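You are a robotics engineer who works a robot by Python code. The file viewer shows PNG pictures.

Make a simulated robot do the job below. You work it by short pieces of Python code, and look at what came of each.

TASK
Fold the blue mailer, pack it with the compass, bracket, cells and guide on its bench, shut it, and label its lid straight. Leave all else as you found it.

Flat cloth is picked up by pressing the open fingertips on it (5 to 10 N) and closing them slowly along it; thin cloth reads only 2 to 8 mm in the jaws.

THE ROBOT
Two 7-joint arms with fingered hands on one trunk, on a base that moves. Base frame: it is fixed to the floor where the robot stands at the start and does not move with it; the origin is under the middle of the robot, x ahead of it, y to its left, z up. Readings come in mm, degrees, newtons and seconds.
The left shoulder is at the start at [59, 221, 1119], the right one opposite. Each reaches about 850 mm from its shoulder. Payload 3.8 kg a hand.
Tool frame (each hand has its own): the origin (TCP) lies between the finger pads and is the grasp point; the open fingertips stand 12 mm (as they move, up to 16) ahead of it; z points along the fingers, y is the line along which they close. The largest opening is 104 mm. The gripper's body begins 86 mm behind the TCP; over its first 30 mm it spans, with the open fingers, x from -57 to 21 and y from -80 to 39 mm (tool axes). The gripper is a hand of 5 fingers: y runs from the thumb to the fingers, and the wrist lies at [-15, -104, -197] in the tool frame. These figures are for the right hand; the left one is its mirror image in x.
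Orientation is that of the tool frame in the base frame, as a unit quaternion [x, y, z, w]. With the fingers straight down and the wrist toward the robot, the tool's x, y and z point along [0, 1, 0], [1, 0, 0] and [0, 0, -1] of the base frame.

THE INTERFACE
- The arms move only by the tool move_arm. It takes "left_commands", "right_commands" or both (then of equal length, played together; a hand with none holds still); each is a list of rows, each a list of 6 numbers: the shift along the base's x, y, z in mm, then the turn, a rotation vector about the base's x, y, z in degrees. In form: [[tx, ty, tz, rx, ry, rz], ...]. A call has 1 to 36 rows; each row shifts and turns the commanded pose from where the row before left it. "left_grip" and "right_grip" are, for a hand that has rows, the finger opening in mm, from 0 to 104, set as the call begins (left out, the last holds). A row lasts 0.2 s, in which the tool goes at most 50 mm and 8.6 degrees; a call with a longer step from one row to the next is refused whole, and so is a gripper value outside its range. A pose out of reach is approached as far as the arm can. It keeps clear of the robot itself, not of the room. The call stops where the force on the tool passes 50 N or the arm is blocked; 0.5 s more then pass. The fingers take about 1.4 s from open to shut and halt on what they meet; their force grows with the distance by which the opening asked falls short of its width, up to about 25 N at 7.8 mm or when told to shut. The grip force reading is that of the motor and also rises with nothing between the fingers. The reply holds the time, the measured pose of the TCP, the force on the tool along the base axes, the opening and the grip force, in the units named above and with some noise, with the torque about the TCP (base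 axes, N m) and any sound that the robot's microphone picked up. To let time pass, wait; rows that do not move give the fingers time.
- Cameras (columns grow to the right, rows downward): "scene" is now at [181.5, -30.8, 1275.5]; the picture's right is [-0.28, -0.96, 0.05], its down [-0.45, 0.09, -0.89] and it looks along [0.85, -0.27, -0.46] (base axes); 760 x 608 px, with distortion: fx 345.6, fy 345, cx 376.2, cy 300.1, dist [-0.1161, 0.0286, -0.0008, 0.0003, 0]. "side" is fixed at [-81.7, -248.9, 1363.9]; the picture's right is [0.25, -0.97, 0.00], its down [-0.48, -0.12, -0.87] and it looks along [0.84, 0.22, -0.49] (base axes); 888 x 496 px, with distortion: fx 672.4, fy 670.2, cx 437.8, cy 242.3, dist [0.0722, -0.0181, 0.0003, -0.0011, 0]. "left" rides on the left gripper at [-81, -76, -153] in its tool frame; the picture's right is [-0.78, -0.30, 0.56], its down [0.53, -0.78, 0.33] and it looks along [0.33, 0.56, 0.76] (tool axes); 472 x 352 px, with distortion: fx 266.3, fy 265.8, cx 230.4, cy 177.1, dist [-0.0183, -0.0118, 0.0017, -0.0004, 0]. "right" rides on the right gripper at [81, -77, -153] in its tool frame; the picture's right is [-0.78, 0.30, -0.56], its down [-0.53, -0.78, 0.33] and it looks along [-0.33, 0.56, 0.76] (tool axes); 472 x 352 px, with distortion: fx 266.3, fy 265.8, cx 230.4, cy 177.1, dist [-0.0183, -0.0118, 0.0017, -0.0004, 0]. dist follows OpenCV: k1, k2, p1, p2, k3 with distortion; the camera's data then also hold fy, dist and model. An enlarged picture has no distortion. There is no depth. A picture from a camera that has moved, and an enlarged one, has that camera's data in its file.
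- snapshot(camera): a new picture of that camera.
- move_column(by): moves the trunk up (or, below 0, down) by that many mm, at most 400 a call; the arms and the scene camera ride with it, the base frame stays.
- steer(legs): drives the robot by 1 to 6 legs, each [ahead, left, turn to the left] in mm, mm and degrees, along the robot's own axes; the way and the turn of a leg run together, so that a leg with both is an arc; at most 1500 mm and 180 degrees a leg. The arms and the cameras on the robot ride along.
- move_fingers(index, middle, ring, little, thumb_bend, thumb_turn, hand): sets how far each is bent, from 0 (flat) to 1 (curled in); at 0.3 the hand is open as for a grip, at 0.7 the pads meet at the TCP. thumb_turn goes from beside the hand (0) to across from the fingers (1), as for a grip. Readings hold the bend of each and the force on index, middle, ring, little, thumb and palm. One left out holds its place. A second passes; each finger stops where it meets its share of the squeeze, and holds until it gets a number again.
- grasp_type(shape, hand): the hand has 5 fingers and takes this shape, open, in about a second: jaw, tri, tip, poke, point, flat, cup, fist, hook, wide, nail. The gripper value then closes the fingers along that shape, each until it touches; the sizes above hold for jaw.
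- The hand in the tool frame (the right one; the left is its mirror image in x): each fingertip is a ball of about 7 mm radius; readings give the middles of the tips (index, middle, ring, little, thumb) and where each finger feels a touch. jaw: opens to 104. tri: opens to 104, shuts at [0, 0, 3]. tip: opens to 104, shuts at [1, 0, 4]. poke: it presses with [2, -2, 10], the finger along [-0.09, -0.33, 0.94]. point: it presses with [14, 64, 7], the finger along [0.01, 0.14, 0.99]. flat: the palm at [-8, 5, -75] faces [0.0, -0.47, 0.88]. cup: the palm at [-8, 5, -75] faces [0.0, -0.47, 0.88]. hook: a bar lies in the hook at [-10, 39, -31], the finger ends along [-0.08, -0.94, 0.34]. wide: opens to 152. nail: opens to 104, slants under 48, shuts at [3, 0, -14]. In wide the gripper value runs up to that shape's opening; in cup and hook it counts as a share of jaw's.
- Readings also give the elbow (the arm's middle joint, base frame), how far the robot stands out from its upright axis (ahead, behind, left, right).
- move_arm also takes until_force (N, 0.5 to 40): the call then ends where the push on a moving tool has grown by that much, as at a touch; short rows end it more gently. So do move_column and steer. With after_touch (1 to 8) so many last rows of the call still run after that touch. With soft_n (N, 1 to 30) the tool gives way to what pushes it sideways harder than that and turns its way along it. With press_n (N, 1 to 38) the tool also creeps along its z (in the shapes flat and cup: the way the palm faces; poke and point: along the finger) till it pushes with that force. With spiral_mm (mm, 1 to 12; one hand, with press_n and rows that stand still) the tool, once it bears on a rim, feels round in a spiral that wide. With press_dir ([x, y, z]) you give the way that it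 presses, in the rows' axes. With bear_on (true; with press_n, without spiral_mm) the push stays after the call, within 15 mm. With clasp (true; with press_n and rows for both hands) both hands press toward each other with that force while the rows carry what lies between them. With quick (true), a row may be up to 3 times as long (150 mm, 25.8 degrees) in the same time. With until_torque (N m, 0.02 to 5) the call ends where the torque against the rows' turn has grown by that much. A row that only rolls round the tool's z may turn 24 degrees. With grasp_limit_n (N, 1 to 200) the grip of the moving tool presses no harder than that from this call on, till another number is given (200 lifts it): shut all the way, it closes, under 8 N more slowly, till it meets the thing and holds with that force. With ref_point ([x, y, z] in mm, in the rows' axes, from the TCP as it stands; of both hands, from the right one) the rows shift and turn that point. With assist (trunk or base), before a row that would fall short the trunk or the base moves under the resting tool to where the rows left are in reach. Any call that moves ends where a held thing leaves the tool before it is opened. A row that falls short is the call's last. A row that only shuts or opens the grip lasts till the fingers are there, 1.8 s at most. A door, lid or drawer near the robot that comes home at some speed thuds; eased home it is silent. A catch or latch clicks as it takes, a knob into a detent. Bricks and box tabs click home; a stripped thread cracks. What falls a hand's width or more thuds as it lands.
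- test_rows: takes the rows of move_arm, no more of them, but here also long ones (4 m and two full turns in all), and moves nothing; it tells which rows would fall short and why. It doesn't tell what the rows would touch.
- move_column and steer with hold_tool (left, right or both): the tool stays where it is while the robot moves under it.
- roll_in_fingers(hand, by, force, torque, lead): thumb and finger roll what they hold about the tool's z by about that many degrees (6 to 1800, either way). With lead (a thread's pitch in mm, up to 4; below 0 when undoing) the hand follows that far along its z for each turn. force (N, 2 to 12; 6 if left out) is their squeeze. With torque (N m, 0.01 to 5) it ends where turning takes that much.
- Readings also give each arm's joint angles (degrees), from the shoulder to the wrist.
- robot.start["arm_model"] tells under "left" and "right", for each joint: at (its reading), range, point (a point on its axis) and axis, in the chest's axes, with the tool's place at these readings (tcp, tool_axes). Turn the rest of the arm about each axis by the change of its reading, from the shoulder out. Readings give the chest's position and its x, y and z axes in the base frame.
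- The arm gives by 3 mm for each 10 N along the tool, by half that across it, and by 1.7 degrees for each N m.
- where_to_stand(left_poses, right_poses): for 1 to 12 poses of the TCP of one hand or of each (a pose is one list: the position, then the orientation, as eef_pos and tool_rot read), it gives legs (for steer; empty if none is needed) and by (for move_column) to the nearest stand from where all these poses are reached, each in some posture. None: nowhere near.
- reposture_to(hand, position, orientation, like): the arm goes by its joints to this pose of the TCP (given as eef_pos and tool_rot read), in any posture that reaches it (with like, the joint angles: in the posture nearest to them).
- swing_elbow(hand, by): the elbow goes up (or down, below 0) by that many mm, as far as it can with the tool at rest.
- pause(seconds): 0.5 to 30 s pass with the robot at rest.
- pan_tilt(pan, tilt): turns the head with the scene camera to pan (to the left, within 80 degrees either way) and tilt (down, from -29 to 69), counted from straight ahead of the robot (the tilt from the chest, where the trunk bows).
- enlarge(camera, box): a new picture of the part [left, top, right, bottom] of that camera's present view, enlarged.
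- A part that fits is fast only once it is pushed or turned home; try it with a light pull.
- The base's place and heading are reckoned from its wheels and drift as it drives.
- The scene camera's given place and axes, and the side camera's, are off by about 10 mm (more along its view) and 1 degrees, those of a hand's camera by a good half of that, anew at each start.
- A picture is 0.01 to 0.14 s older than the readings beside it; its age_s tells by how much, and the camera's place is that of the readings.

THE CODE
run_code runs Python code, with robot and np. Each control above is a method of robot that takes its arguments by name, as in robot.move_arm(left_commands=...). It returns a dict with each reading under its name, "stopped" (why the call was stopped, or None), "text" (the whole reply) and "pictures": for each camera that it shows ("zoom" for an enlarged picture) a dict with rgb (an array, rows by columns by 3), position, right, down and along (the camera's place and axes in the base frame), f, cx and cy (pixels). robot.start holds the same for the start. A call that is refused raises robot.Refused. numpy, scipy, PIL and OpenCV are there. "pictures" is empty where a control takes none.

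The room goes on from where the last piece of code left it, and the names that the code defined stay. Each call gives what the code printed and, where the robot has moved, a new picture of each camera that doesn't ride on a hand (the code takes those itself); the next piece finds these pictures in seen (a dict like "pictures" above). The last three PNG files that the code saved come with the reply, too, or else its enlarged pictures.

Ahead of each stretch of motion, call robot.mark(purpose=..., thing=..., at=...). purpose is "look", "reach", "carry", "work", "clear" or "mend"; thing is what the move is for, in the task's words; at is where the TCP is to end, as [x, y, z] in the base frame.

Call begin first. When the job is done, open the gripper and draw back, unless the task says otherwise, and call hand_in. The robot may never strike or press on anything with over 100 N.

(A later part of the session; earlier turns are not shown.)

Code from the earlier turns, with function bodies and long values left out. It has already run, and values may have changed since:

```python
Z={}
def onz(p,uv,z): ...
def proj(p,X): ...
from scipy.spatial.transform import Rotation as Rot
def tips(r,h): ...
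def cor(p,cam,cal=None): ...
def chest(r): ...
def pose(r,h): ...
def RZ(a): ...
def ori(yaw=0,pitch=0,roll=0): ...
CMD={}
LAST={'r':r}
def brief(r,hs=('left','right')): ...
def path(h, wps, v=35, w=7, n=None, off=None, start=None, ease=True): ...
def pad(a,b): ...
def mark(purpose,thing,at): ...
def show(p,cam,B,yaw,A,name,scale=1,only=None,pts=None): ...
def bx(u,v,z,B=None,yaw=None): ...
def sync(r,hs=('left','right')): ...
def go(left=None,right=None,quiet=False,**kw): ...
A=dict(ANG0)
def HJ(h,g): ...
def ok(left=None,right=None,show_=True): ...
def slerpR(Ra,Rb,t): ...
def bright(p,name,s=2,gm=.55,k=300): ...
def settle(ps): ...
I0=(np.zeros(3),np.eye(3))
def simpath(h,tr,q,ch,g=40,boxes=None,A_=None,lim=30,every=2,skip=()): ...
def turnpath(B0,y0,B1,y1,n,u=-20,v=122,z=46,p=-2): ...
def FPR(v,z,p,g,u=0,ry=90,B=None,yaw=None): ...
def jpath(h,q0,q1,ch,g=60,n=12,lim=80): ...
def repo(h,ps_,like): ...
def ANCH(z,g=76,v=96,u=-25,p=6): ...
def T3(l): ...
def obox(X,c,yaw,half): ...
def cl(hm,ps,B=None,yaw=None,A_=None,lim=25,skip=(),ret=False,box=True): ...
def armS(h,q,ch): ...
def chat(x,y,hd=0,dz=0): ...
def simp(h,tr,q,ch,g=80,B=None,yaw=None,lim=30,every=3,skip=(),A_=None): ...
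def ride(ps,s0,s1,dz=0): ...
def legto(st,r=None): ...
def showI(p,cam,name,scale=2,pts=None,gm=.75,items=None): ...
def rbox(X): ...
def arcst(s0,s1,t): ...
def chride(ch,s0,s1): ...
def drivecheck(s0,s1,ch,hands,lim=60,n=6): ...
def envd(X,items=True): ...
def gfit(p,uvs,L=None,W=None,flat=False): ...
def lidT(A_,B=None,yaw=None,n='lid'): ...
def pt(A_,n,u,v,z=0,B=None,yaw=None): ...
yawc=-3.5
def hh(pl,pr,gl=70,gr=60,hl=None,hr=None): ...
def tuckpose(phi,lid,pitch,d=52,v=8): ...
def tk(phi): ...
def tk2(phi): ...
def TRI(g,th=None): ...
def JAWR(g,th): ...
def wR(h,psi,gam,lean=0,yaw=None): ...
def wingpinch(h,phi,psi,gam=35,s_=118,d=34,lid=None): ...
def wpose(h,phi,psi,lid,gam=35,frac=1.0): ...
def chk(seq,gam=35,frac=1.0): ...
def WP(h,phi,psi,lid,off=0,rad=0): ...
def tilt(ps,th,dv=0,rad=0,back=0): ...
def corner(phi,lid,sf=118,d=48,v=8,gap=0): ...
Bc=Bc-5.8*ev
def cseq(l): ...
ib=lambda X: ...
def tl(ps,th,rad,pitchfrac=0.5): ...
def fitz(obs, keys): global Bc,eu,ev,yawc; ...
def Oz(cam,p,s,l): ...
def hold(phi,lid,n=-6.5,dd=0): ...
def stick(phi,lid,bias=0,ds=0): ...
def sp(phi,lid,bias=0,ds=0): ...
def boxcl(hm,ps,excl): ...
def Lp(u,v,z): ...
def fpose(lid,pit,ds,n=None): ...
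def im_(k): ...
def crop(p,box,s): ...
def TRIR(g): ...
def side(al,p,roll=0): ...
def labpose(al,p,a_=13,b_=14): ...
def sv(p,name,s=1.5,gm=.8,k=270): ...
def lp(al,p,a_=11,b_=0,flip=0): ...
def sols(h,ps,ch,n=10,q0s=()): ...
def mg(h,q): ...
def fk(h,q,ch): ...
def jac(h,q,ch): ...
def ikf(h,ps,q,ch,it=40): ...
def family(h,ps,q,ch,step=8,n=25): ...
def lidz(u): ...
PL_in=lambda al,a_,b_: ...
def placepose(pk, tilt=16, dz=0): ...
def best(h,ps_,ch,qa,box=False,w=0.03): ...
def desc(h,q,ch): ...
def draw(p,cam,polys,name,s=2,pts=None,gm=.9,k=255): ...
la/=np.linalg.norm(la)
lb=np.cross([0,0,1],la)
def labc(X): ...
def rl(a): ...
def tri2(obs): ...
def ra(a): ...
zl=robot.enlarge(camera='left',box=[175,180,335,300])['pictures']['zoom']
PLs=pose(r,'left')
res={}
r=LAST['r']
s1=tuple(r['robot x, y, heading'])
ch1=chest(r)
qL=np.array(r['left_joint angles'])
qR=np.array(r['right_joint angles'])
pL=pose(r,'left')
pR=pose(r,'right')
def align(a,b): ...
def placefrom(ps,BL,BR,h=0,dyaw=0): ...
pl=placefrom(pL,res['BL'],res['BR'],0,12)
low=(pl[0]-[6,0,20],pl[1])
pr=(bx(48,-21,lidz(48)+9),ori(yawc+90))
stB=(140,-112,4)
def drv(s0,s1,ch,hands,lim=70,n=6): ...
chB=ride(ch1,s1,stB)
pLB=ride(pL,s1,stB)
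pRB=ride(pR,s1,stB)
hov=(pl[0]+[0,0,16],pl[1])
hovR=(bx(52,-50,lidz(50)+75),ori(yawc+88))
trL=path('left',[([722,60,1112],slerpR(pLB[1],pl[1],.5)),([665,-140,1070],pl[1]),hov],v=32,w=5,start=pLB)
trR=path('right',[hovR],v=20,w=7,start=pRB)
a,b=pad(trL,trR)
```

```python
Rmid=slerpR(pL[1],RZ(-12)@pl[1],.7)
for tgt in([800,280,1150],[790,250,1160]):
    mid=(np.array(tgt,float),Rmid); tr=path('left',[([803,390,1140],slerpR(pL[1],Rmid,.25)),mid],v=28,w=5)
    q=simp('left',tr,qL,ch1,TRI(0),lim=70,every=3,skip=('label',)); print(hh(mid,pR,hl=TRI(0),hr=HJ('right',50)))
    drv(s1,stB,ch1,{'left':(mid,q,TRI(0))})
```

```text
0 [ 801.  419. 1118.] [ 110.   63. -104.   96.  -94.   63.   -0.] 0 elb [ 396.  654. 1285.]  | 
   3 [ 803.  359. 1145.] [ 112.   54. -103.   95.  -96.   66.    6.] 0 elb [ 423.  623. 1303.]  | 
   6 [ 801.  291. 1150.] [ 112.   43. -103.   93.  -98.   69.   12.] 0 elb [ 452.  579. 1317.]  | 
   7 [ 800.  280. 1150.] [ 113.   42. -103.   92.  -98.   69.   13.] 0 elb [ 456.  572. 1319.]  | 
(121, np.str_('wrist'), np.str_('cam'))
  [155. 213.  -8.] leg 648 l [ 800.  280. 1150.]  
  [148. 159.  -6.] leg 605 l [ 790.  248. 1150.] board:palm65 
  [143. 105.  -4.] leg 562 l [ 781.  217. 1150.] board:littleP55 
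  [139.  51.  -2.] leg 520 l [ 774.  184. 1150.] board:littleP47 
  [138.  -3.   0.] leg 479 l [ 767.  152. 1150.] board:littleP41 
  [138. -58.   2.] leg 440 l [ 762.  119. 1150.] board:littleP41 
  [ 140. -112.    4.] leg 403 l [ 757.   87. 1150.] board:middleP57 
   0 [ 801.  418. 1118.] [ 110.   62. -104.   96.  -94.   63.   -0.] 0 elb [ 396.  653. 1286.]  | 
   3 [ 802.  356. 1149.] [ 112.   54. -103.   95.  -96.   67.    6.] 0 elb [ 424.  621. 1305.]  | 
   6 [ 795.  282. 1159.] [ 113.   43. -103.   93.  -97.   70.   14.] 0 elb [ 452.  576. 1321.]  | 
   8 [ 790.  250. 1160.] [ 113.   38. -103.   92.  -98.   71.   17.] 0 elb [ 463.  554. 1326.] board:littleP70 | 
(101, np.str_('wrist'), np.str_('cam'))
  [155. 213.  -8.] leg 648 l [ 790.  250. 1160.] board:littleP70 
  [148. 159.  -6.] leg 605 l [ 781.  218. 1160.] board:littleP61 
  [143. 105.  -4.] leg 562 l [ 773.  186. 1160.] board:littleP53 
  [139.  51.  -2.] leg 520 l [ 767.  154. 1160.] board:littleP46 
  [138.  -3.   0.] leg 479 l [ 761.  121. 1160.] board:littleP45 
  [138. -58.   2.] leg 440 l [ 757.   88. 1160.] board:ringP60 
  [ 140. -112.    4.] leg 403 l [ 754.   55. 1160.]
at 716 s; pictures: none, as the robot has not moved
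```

```python
mark('carry','label',pl[0])
mid=(np.array([795,265,1162.]),Rmid); tr=path('left',[([803,390,1143],slerpR(pL[1],Rmid,.25)),mid],v=26,w=5)
if ok(left=tr):
    r=go(left=tr)
    if not r['stopped']:
        r=robot.steer(legs=[legto(stB)]); sync(r); brief(r); print(r['robot x, y, heading'],r['left_joint angles'])
        p=robot.snapshot(camera='left')['pictures']['left']; Z['lp8']=p; show(p,'left',Bc,yawc,A,'a.png',2,only=('lid',))
        p=robot.snapshot(camera='scene')['pictures']['scene']; Z['lp8s']=p; show(p,'scene',Bc,yawc,A,'b.png',1.6,only=('lid','front'))
        p=robot.snapshot(camera='right')['pictures']['right']; Z['lp8r']=p; show(p,'right',Bc,yawc,A,'c.png',2,only=('lid','front'))
```

```text
9 rows: every row is in reach
t 718.5 stopped: None
  left [793.6, 265.1, 1162.0] F [-0.8, 0.3, 0.0] M [0.02, 0.02, -0.01] gap 0.1 gf 9.9 ff [2.7, 4.3, 0.0, 0.0, 8.2, 0.0] elb [ 458.  566. 1324.]
  right [655.7, 51.1, 1046.3] F [0.5, 0.0, -0.2] M [0.02, 0.03, 0.01] gap 49.5 gf 0.1 ff [0.0, 0.0, 0.1, 0.1, 0.1, 0.0] elb [ 360. -198. 1170.]
  extra {'left_touch': [[-5.3, -0.4, 4.9], [7.0, -1.1, 1.9], None, None, [1.6, -0.3, 1.8]], "left joints allow a turn about the tool's z of": [90.0, -300.0]}
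t 721.0 stopped: None
  left [752.7, 81.1, 1160.3] F [-0.6, 0.7, -0.1] M [-0.04, -0.01, -0.05] gap 0.1 gf 9.6 ff [2.6, 4.4, 0.1, 0.0, 8.2, 0.0] elb [ 364.  299. 1322.]
  right [663.5, -158.5, 1046.1] F [0.3, 0.2, 0.7] M [-0.02, 0.01, -0.02] gap 49.5 gf 0.0 ff [0.0, 0.1, 0.0, 0.1, 0.0, 0.0] elb [ 429. -470. 1169.]
  extra {'left_touch': [[-4.9, -0.2, 4.2], [6.2, -1.7, 1.9], None, None, [1.2, -0.9, 1.9]]}
[136.7, -108.6, 4.3] [112.9, 40.4, -102.2, 92.6, -98.2, 70.8, 14.9]
at 721 s; pictures: scene, side, a.png, b.png, c.png
```

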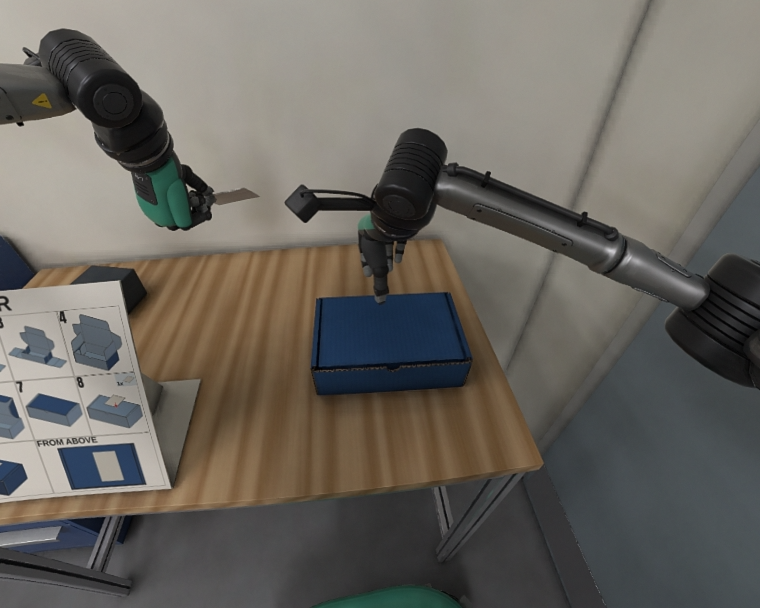

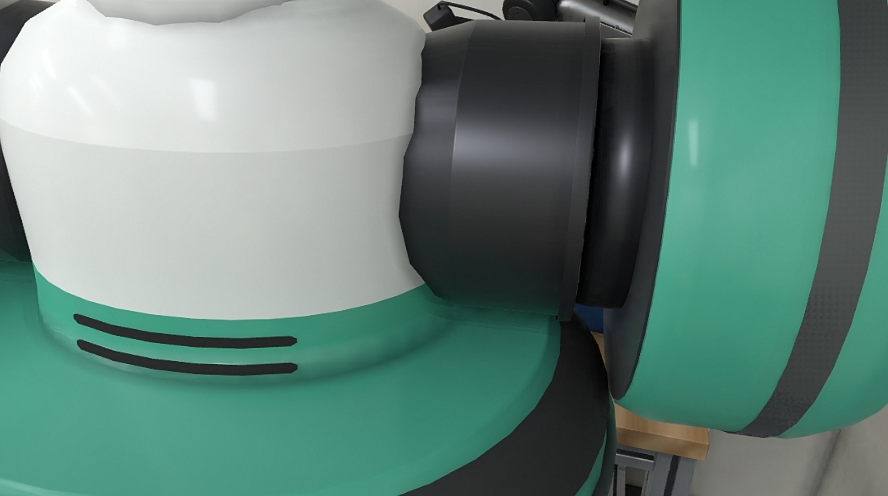

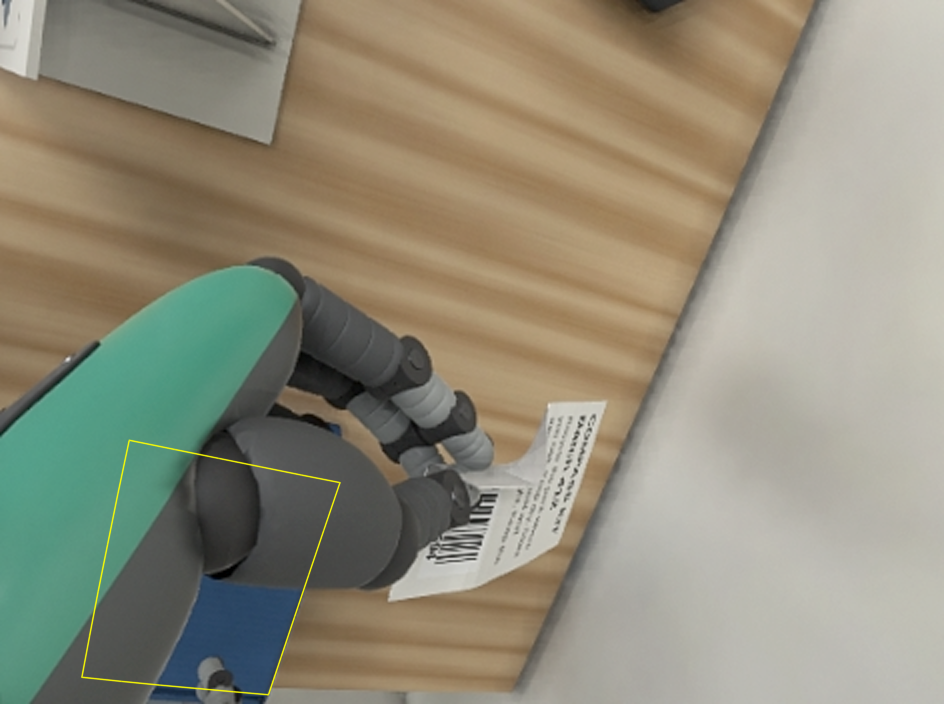

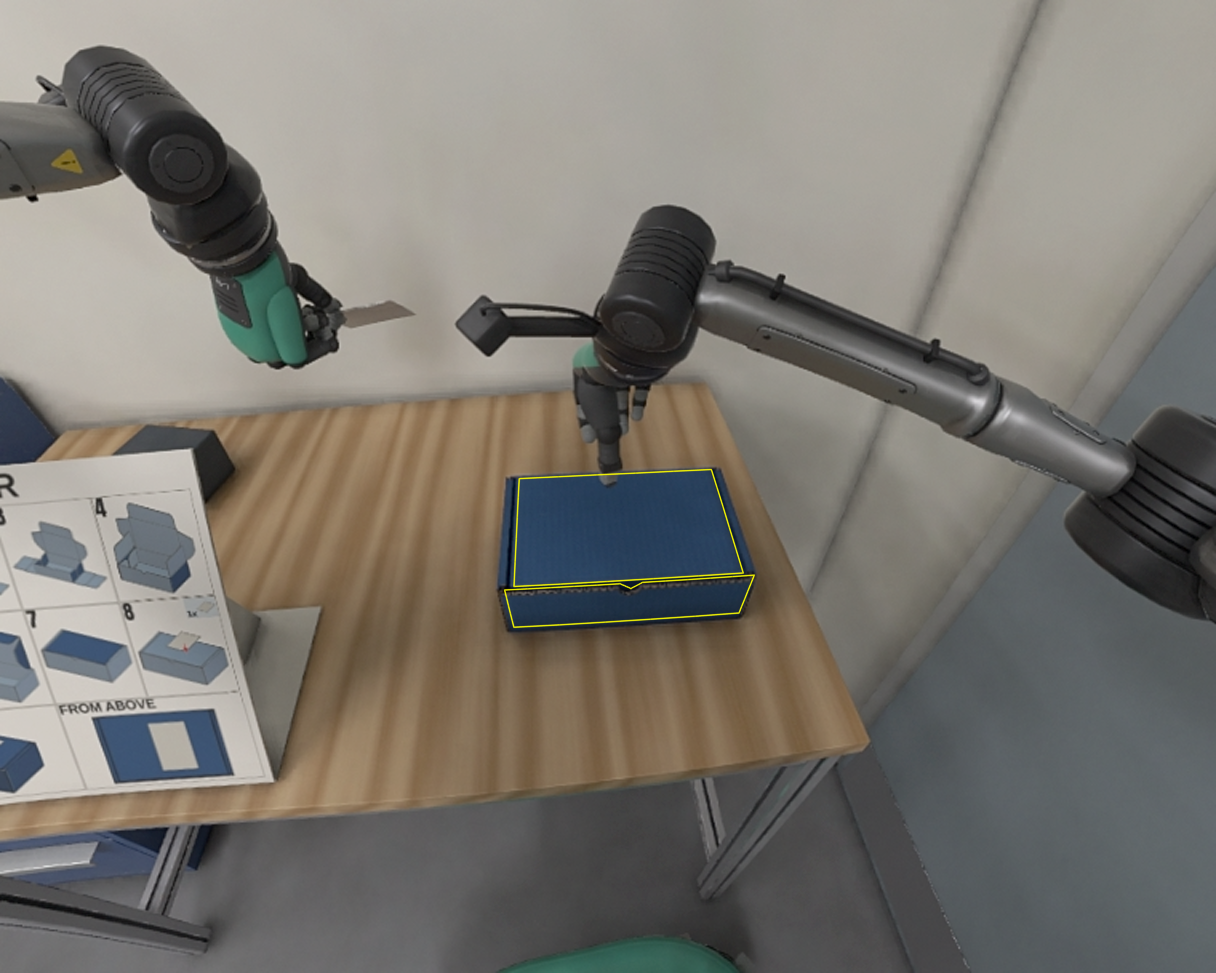

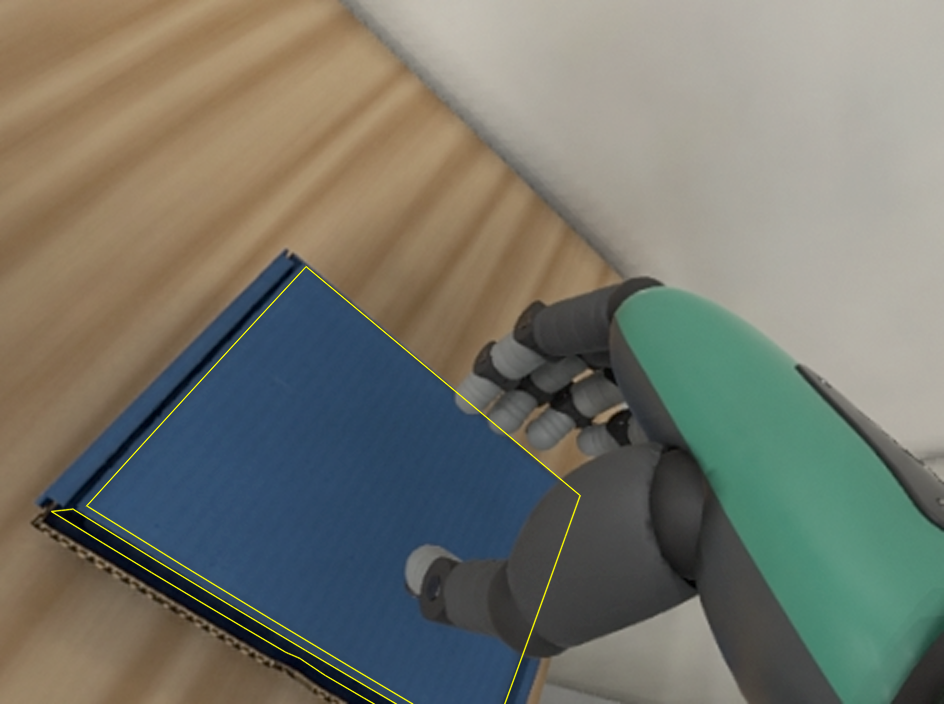

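```python
zs=robot.enlarge(camera='scene',box=[300,270,484,410])['pictures']['zoom']; Z['lid_s']=zs; bright(zs,'a.png',1.6,.6,330)
zl=robot.enlarge(camera='left',box=[175,180,335,310])['pictures']['zoom']; Z['lp8z']=zl; bright(zl,'b.png',2.4,1.0,250)
z2=robot.enlarge(camera='scene',box=[170,160,280,240])['pictures']['zoom']; Z['lp8sz']=z2; bright(z2,'c.png',1.3,.7,280)
print(A)
```

```text
{'front': np.float64(84.37877599517455), 'back': np.float64(91.78743379462888), 'lid': np.float64(89.99115183387403), 'tuck': 88, 'efl': 88, 'efr': 88, 'ebl': 85, 'ebr': 88, 'wl': 88, 'wr': 88, 'sl': 90, 'sr': 90, 'il': 180, 'ir': 180}
at 721 s; pictures: a.png, b.png, c.png
```

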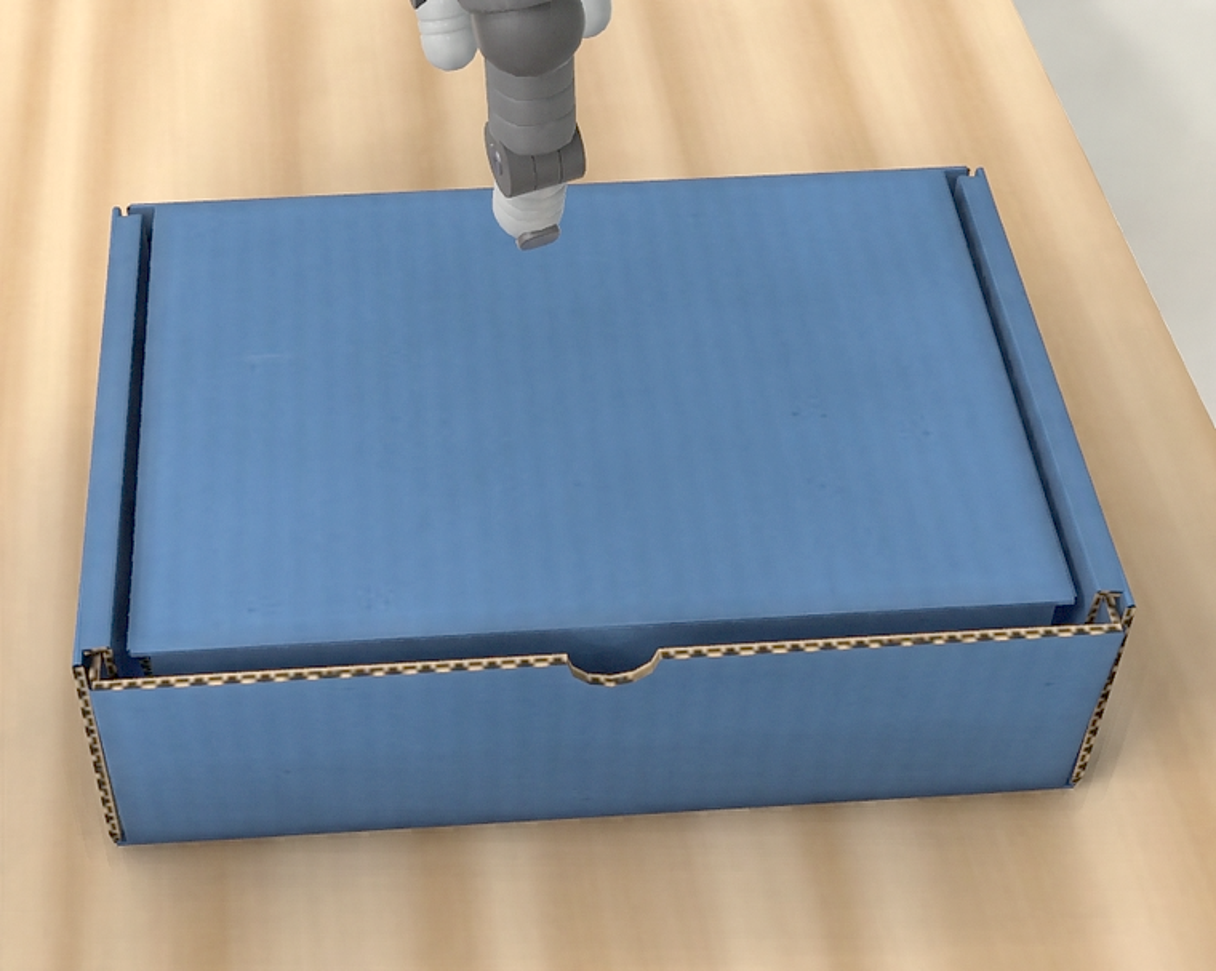

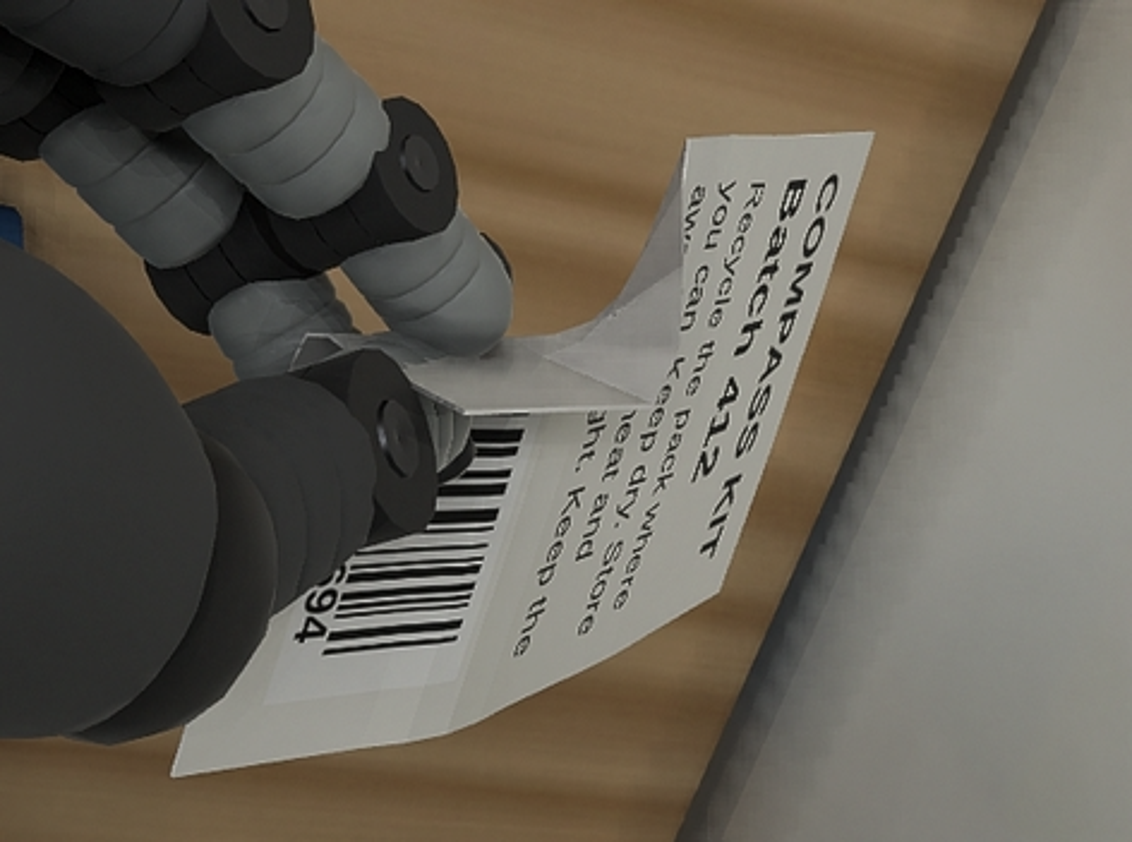

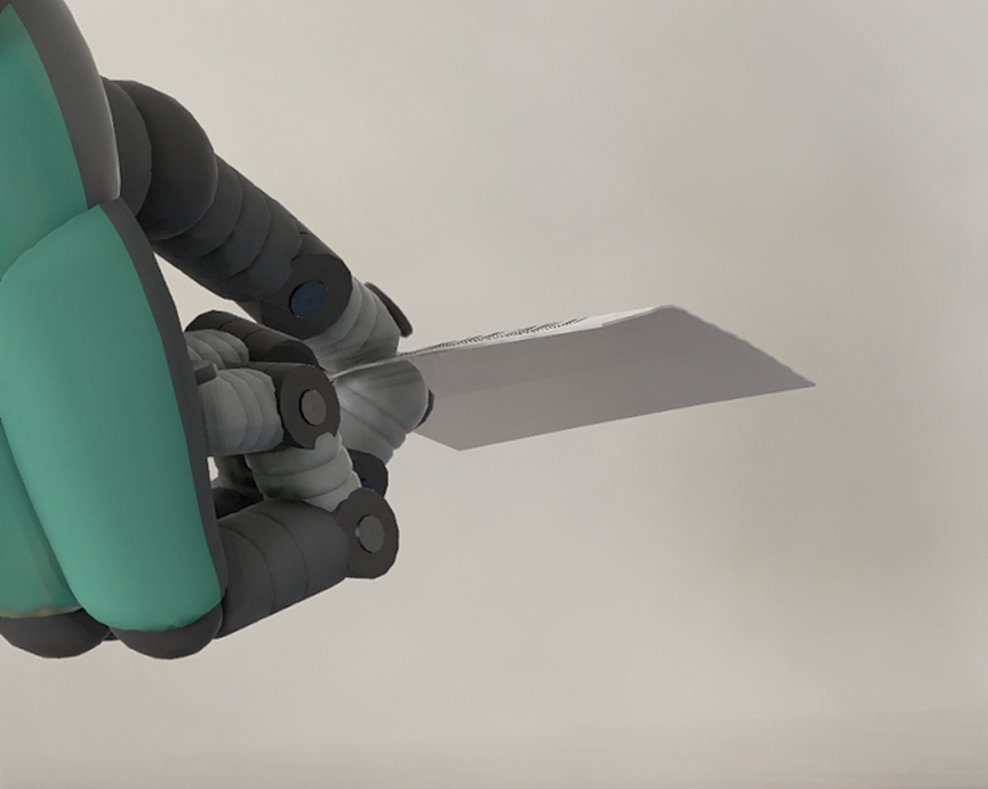

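```python
q_=cor(zs,'scene'); uv=(np.array([[155,205],[944,170],[1075,600],[128,653]])+.5)/1.6-.5
LC=np.array([onz(q_,uv[i],863.3+z_) for i,z_ in enumerate((77,77,72,72))]); print(LC.round(1)); print([ib(x) for x in LC])
e1=(LC[0]-LC[1])+(LC[3]-LC[2]); e2=(LC[0]-LC[3])+(LC[1]-LC[2]); print('yaw from v edges',np.degrees(np.arctan2(-e1[0],e1[1])),'from u edges',np.degrees(np.arctan2(e2[1],e2[0])),np.linalg.norm(e1)/2,np.linalg.norm(e2)/2,LC.mean(0))
r=LAST['r']; pL=pose(r,'left'); res8={}
for nm,a,b in (('BL',(874,132),(460,449)),('BR',(719,592),(815,384)),('MR',(452,733),(667,305)),('FR',(171,776),(601,326))):
    X,e=tri2([(Z['lp8z'],'left',a,2.4),(Z['lp8sz'],'scene',b,1.3)]); res8[nm]=X; print(nm,np.round(RZ(-yawc)@(X-pL[0]),1),e)
print(np.linalg.norm(res8['BL']-res8['BR']))
```

```text
[[ 756.4  -68.3  940.3]
 [ 747.1 -298.6  940.3]
 [ 592.7 -291.9  935.3]
 [ 601.6  -62.3  935.3]]
[array([ 75.3, 116.6,  77. ]), array([  74.4, -113.8,   77. ]), array([ -80.1, -112.7,   72. ]), array([-79.6, 117. ,  72. ])]
yaw from v edges -2.2629695259364477 from u edges -2.363805074731972 230.0952124966952 154.8067116792138 [ 674.4 -180.3  937.8]
BL [ 86.4  19.5 -59.1] [np.float64(1.4), np.float64(1.4)]
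BR [ 87.8 -55.3 -47.7] [np.float64(1.4), np.float64(1.4)]
MR [ 26.9 -50.   -3.5] [np.float64(1.8), np.float64(1.8)]
FR [ -9.3 -50.    8.5] [np.float64(1.5), np.float64(1.5)]
75.69583381429081
at 721 s; pictures: none, as the robot has not moved
```

```python
Bc=np.array([674.4,-180.3,863.3]); yawc=-2.3
eu=RZ(yawc)@[1.,0,0]; ev=RZ(yawc)@[0,1.,0]; ez=np.array([0,0,1.])
def ru(a): return Rot.from_rotvec(np.radians(a)*eu).as_matrix()
def rv(a): return Rot.from_rotvec(np.radians(a)*ev).as_matrix()
M=rv(-3)@ru(10.5)@RZ(-1.0); e=M@(res8['BL']-res8['BR']); print(RZ(-yawc)@e)
midf=(res8['BL']+res8['BR'])/2
pl=(bx(58,-21,lidz(58))+M@(pL[0]-midf),M@pL[1]); print(ib(pl[0]),'wrist',ib(pl[0]+pl[1]@[15,-104,-197]))
def camat(pic,ps0,ps1):
    q=dict(pic); T=ps1[1]@ps0[1].T; q['position']=ps1[0]+T@(np.array(pic['position'])-ps0[0])
    for k in('right','down','along'): q[k]=T@np.array(pic[k])
    return q
pR=pose(r,'right'); TG=np.array([bx(58,17,lidz(58)+10),bx(58,-59,lidz(58)+10),bx(0,-59,120)])
for yw in(70,88):
  for u,v,hh_ in((75,-100,50),(85,-80,45),(95,-70,50),(100,-100,50)):
    ps_=(bx(u,v,lidz(u)+hh_),ori(yawc+yw)); print(yw,u,v,hh_,proj(cor(camat(Z['lp8r'],pR,ps_),'right'),TG).round().tolist(),hh(pl,ps_,hl=TRI(0),hr=HJ('right',50))[0])
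```

```text
[-0.5 75.7  2.4]
[-31.6 -11.9 127.7] wrist [-183.3  -41.3  288.9]
70 75 -100 50 [[195.0, 118.0], [189.0, 192.0], [130.0, 157.0]] 104
70 85 -80 45 [[186.0, 130.0], [179.0, 211.0], [109.0, 180.0]] 101
70 95 -70 50 [[172.0, 139.0], [162.0, 223.0], [85.0, 195.0]] 104
70 100 -100 50 [[171.0, 109.0], [161.0, 185.0], [87.0, 146.0]] 126
88 75 -100 50 [[228.0, 131.0], [204.0, 192.0], [159.0, 137.0]] 93
88 85 -80 45 [[216.0, 137.0], [188.0, 204.0], [135.0, 147.0]] 96
88 95 -70 50 [[202.0, 141.0], [170.0, 211.0], [110.0, 154.0]] 104
88 100 -100 50 [[207.0, 117.0], [179.0, 177.0], [126.0, 117.0]] 116
at 721 s; pictures: none, as the robot has not moved
```

```python
r=LAST['r']; ch=chest(r); qL=np.array(r['left_joint angles']); qR=np.array(r['right_joint angles'])
hov=(pl[0]+[0,0,20],pl[1]); hovR=(bx(88,-72,lidz(77)+48),ori(yawc+80))
trL=path('left',[([728,-30,1135],slerpR(pL[1],pl[1],.6)),([668,-150,1075],pl[1]),hov],v=24,w=4)
trR=path('right',[hovR],v=20,w=8)
simp('left',trL,qL,ch,TRI(0),lim=60,every=2,skip=('label',)); simp('right',trR,qR,ch,50,lim=60,every=3)
a,b=pad(trL,trR); d=[hh(x,y,hl=TRI(0),hr=HJ('right',50))[0] for x,y in zip(a,b)]; print(d)
mark('carry','label',pl[0])
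if min(d)>45 and ok(left=trL,right=trR):
    r=go(left=trL,right=trR); print(r['left_joint angles'],r['right_joint angles'])
    TGT=np.array([bx(u,v,lidz(u)) for u,v in((58,17),(58,-59),(-58,-59),(-58,17))]); LID=np.array([bx(u,v,lidz(u)) for u,v in((77.4,115),(77.4,-115),(-77.4,-115),(-77.4,115))])
    for c,n in(('left','a'),('right','b')):
        p=robot.snapshot(camera=c)['pictures'][c]; Z['h1'+c]=p; draw(p,c,[TGT,LID],n+'.png',2.4)
```

```text
0 [ 751.   71. 1159.] [ 113.   39. -102.   93.  -99.   71.   17.] 0 elb [ 366.  297. 1324.]  | 
   2 [ 744.   28. 1151.] [ 113.   33. -103.   94. -102.   73.   23.] 0 elb [ 382.  273. 1329.]  | 
   4 [ 732.  -16. 1139.] [ 113.   27. -104.   95. -105.   75.   29.] 0 elb [ 398.  244. 1332.]  | 
   6 [ 717.  -59. 1125.] [ 112.   20. -105.   95. -106.   77.   36.] 0 elb [ 411.  213. 1333.]  | 
   8 [ 698.  -98. 1108.] [ 111.   14. -105.   95. -108.   79.   41.] 0 elb [ 422.  181. 1330.]  | 
   10 [ 677. -135. 1087.] [ 110.    7. -106.   94. -109.   80.   47.] 0 elb [ 429.  148. 1323.]  | 
   12 [ 658. -166. 1057.] [ 107.    1. -108.   92. -111.   81.   52.] 0 elb [ 434.  119. 1309.]  | 
   14 [ 645. -187. 1020.] [ 103.   -3. -110.   90. -114.   80.   56.] 0 elb [ 437.   96. 1290.] front:middleP57 lid:middleM58 tuck:middleP60 | 
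   15 [ 642. -191. 1011.] [ 103.   -4. -111.   90. -114.   80.   57.] 0 elb [ 437.   91. 1285.] front:middleP47 lid:middleM49 tuck:middleP50 | 
   0 [ 668. -163. 1043.] [ 71.  40. -66. 108.  48. -85.  56.] 0 elb [ 423. -474. 1171.]  | 
   3 [ 696. -192. 1026.] [ 69.  46. -63. 101.  61. -69.  25.] 0 elb [ 405. -498. 1169.]  | 
   6 [ 726. -222. 1008.] [ 67.  45. -60.  85.  80. -64. -15.] 0 elb [ 406. -494. 1163.] back:middleD53 lid:middleD53 | 
   9 [ 755. -251.  991.] [ 69.  36. -56.  62.  93. -74. -54.] 0 elb [ 429. -457. 1162.] back:thumbD37 lid:thumbD37 wr:thumbD39 sr:thumbD43 ir:thumbD40 | 
   10 [ 759. -256.  988.] [ 70.  34. -56.  57.  95. -76. -60.] 0 elb [ 435. -448. 1164.] back:thumbD34 lid:thumbD34 wr:thumbD36 sr:thumbD38 ir:thumbD36 | 
[113, 110, 108, 107, 108, 111, 113, 113, 109, 106, 102, 96, 95, 97, 100, 102]
16 rows: every row is in reach
t 725.7 stopped: None
  left [644.0, -192.7, 1011.4] F [0.3, -0.3, 0.1] M [0.01, 0.0, -0.01] gap 0.1 gf 9.4 ff [2.6, 4.3, 0.1, 0.0, 8.2, 0.0] elb [ 440.   97. 1262.]
  right [760.8, -257.4, 988.4] F [-0.5, 0.0, 0.2] M [-0.03, 0.03, 0.0] gap 49.5 gf 0.0 ff [0.0, 0.1, 0.0, 0.1, 0.0, 0.1] elb [ 432. -452. 1166.]
  extra {'left_touch': [[-5.7, 0.2, 3.8], [7.1, -1.6, 2.6], None, None, [1.7, -1.2, 2.1]], "left joints allow a turn about the tool's z of": [120.0, -190.0], "right joints allow a turn about the tool's z of": [170.0, -20.0]}
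[98.7, -2.7, -106.8, 89.8, -118.4, 83.1, 54.6] [71.6, 34.2, -58.0, 56.0, 96.1, -76.0, -59.8]
at 726 s; pictures: scene, side, a.png, b.png
```

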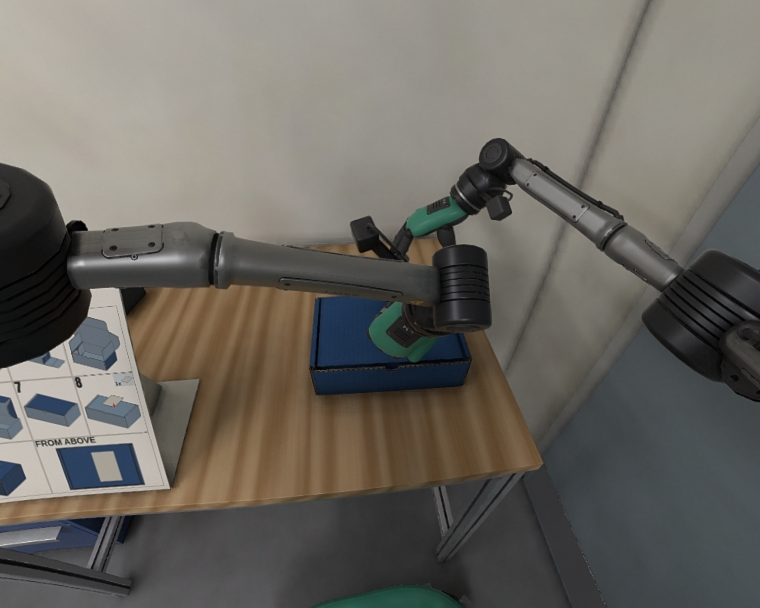

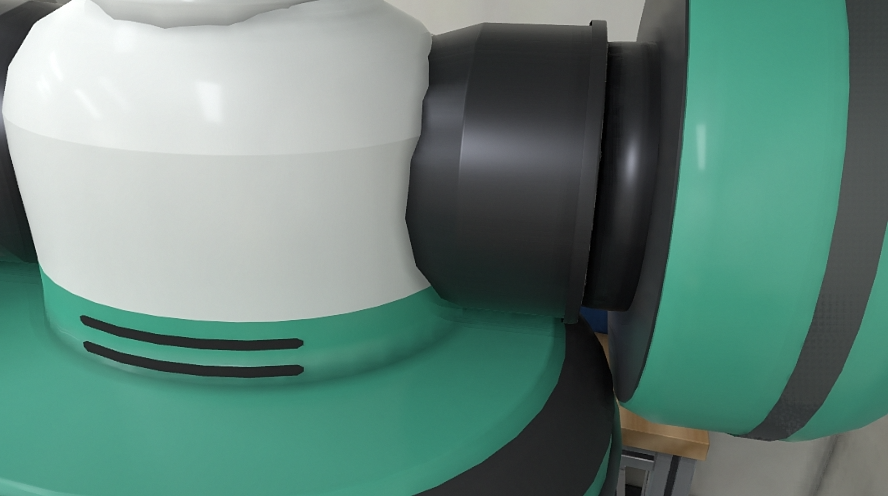

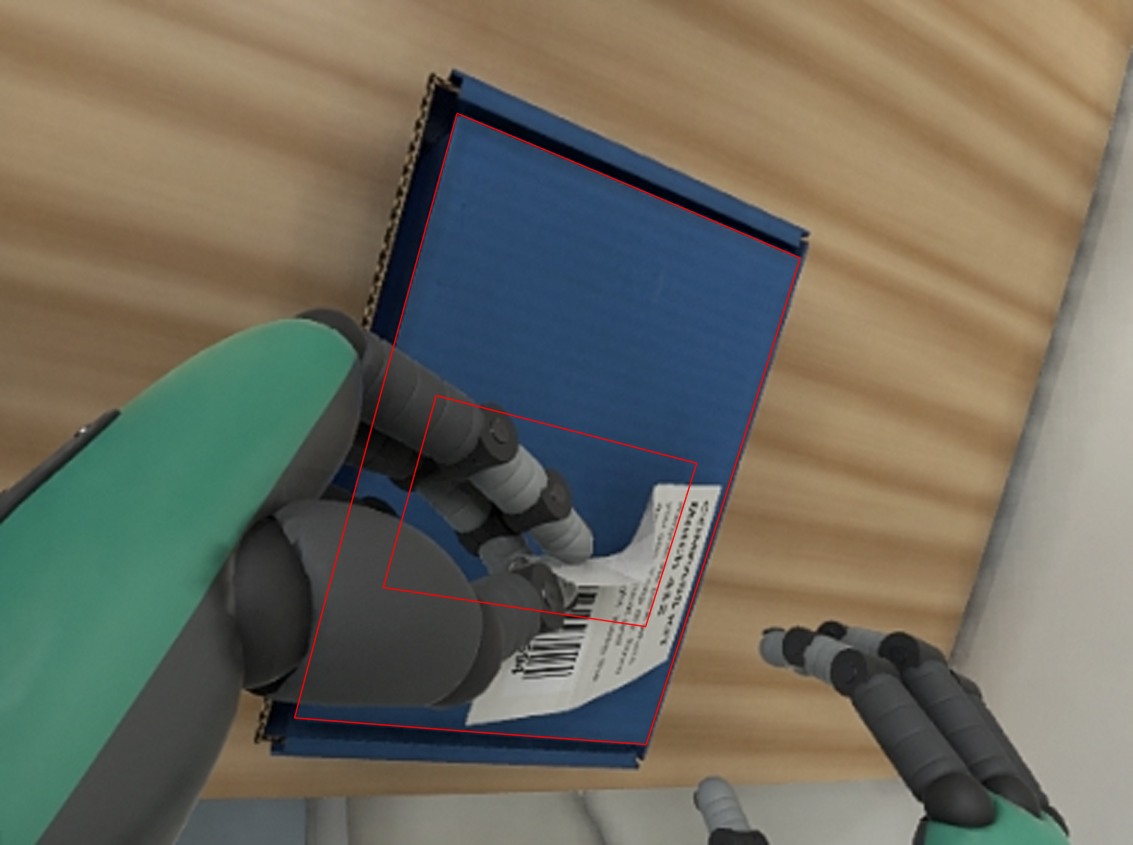

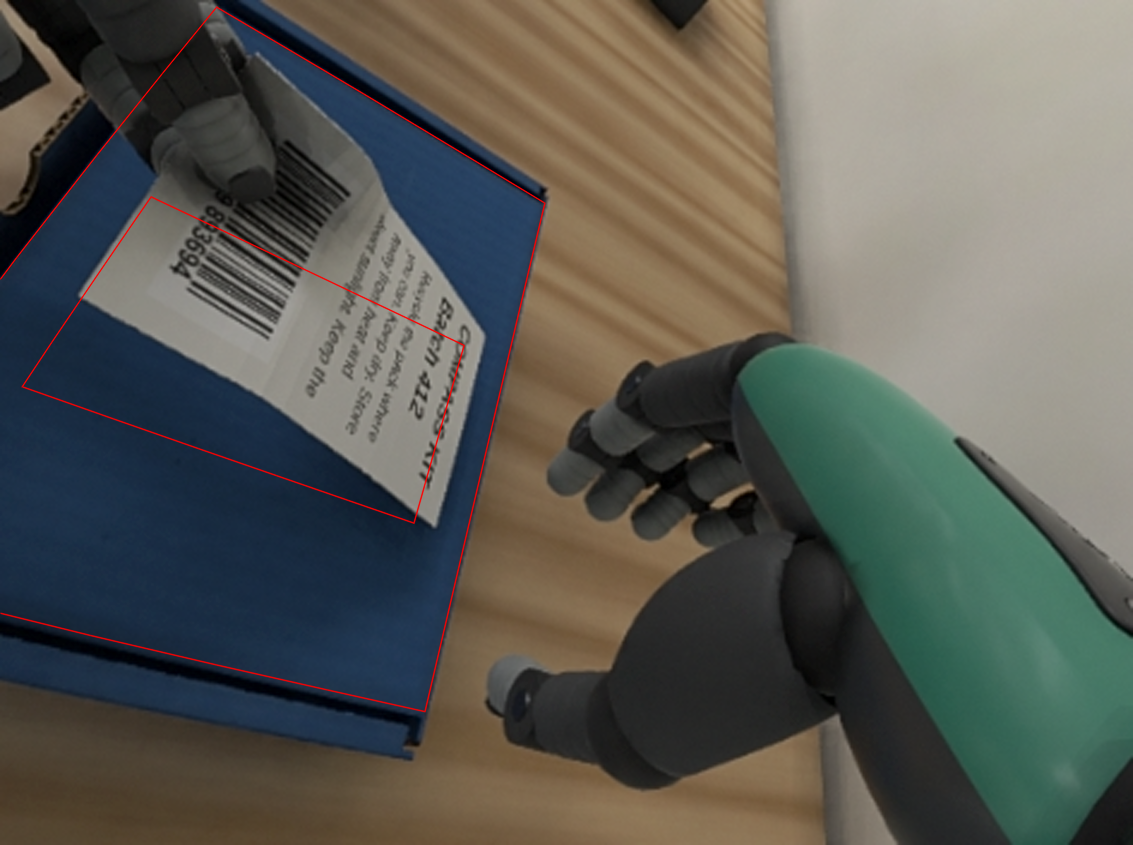

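```python
def ibl(X): a=RZ(-yawc)@(X-Bc); a[2]-=lidz(a[0]); return a.round(1)
H1={}
for nm,a,b in (('BL',(721,486),(485,335)),('BR',(668,660),(436,526)),('MR',(577,706),(265,398)),('FR',(467,724),(80,295)),('kinkL',(654,485),(422,240))):
    X,e=tri2([(Z['h1left'],'left',a,2.4),(Z['h1right'],'right',b,2.4)]); H1[nm]=X; print(nm,ibl(X),e)
print(np.linalg.norm(H1['BL']-H1['BR']),[ibl(x) for x in tips(LAST['r'],'left')[[0,1,4]]])
```

```text
BL [59.1 11.9 19. ] [np.float64(0.3), np.float64(0.3)]
BR [ 59.5 -64.2  19.6] [np.float64(0.5), np.float64(0.5)]
MR [ -1.4 -64.   62.2] [np.float64(1.1), np.float64(1.1)]
FR [-39.8 -64.7  75. ] [np.float64(0.2), np.float64(0.2)]
kinkL [17.3 11.  46. ] [np.float64(4.1), np.float64(4.1)]
76.13422666575431 [array([-24. ,  -6.1,  74.5]), array([-31.8, -20.5,  67.3]), array([-26.8, -17.3,  77.2])]
at 726 s; pictures: none, as the robot has not moved
```

```python
r=LAST['r']; P0,Rl=CMD['left']; pm=pose(r,'left')[0]; print(P0-pm)
Pt=pm-1.3*eu+5.1*ev-19.3*ez
Rl2=RZ(-0.2)@Rl
tr=path('left',[(Pt+5*ez,Rl2)],v=5)
if ok(left=tr):
    r=go(left=tr,quiet=True); print(ibl(pose(r,'left')[0]),ibl(Pt))
    for c,n in(('left','a'),('right','b')):
        p=robot.snapshot(camera=c)['pictures'][c]; Z['h2'+c]=p; draw(p,c,[TGT,LID],n+'.png',2.4)
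```

```text
[-1.7  1.8 -0.4]
5 rows: every row is in reach
left off by [-0.4 -3.   0.2]
[-31.5 -11.6  60.5] [-31.2  -8.5  55.3]
at 727 s; pictures: scene, side, a.png, b.png
```

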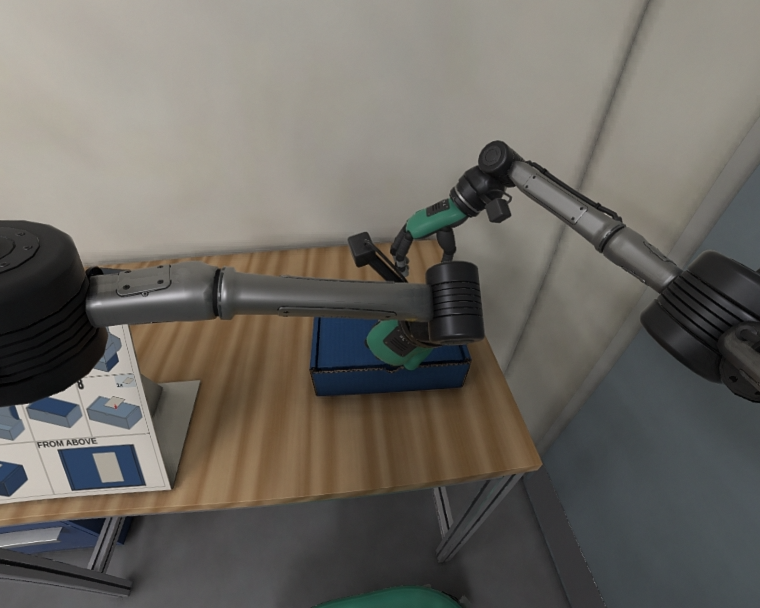

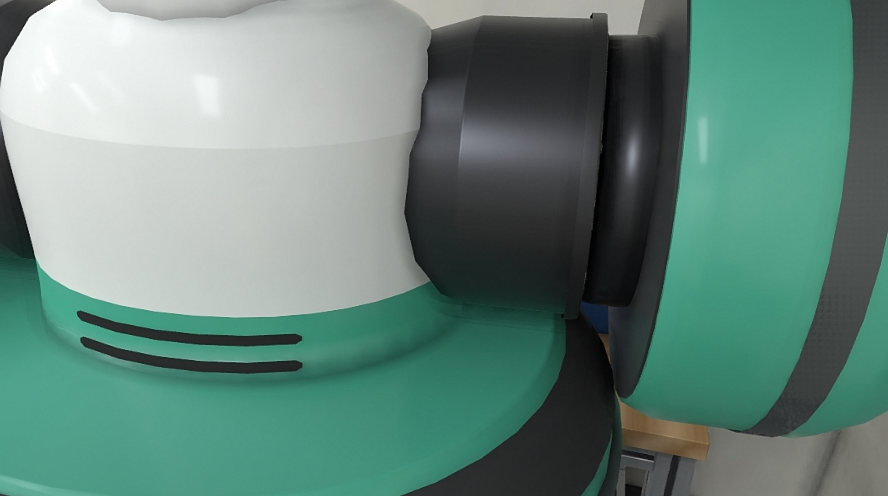

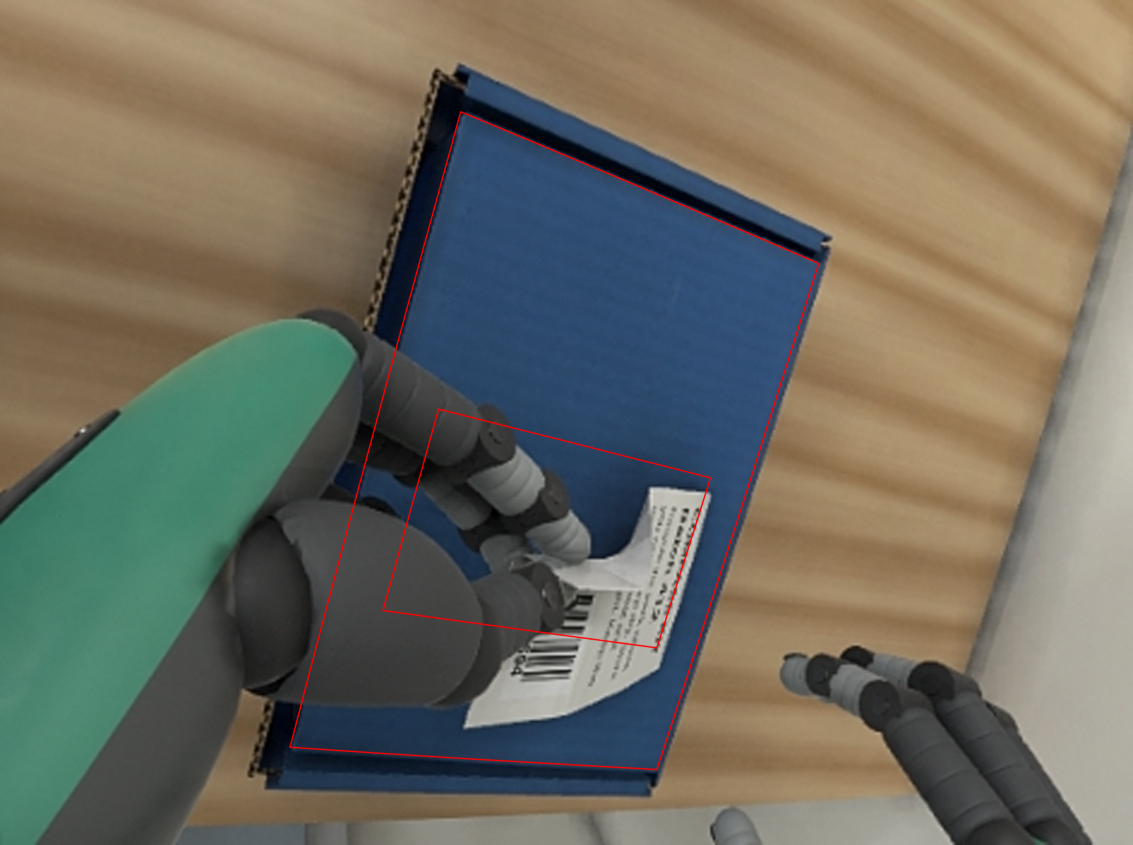

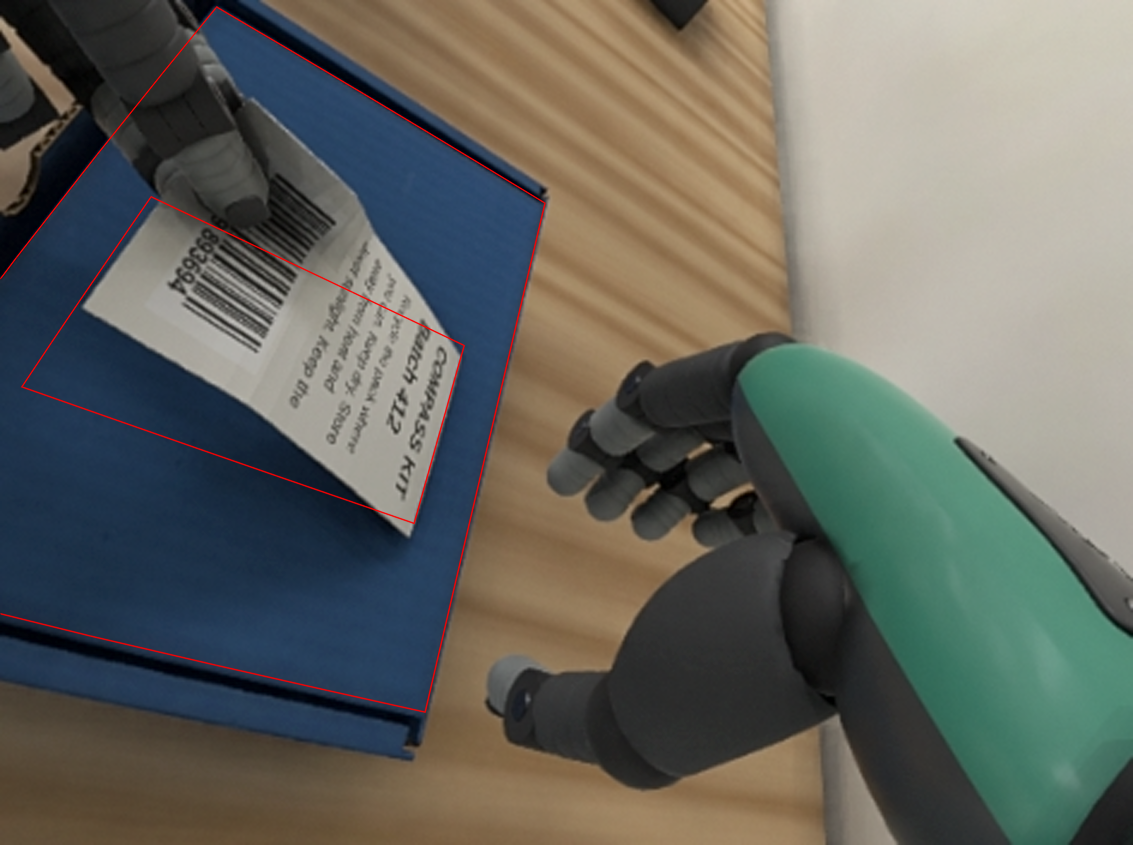

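```python
H2={}
for nm,a,b in (('BL',(711,493),(462,352)),('BR',(659,669),(411,537)),('MR',(566,714),(252,407)),('FR',(464,728),(82,307))):
    X,e=tri2([(Z['h2left'],'left',a,2.4),(Z['h2right'],'right',b,2.4)]); H2[nm]=X; print(nm,ibl(X),e)
print(np.linalg.norm(H2['BL']-H2['BR']),LAST['r']['left_joint angles'],LAST['r']['left_elbow'],LAST['r']['left_ft_force'],LAST['r']['left_fingertips'])
```

```text
BL [57.3 11.1  4. ] [np.float64(0.5), np.float64(0.5)]
BR [ 57.1 -65.6   6.2] [np.float64(0.7), np.float64(0.7)]
MR [ -3.7 -62.6  50.6] [np.float64(0.2), np.float64(0.2)]
FR [-40.8 -61.4  64.1] [np.float64(0.1), np.float64(0.1)]
76.72579969531984 [91.1, -0.9, -102.8, 89.4, -126.0, 86.6, 52.3] [438.7, 104.1, 1231.1] [0.6, 0.1, -0.1] [[-8.1, 4.8, 3.1], [8.7, 2.9, 2.1], [24.9, -5.7, -65.9], [36.8, -5.0, -71.1], [0.1, -5.1, 2.3]]
at 727 s; pictures: none, as the robot has not moved
```

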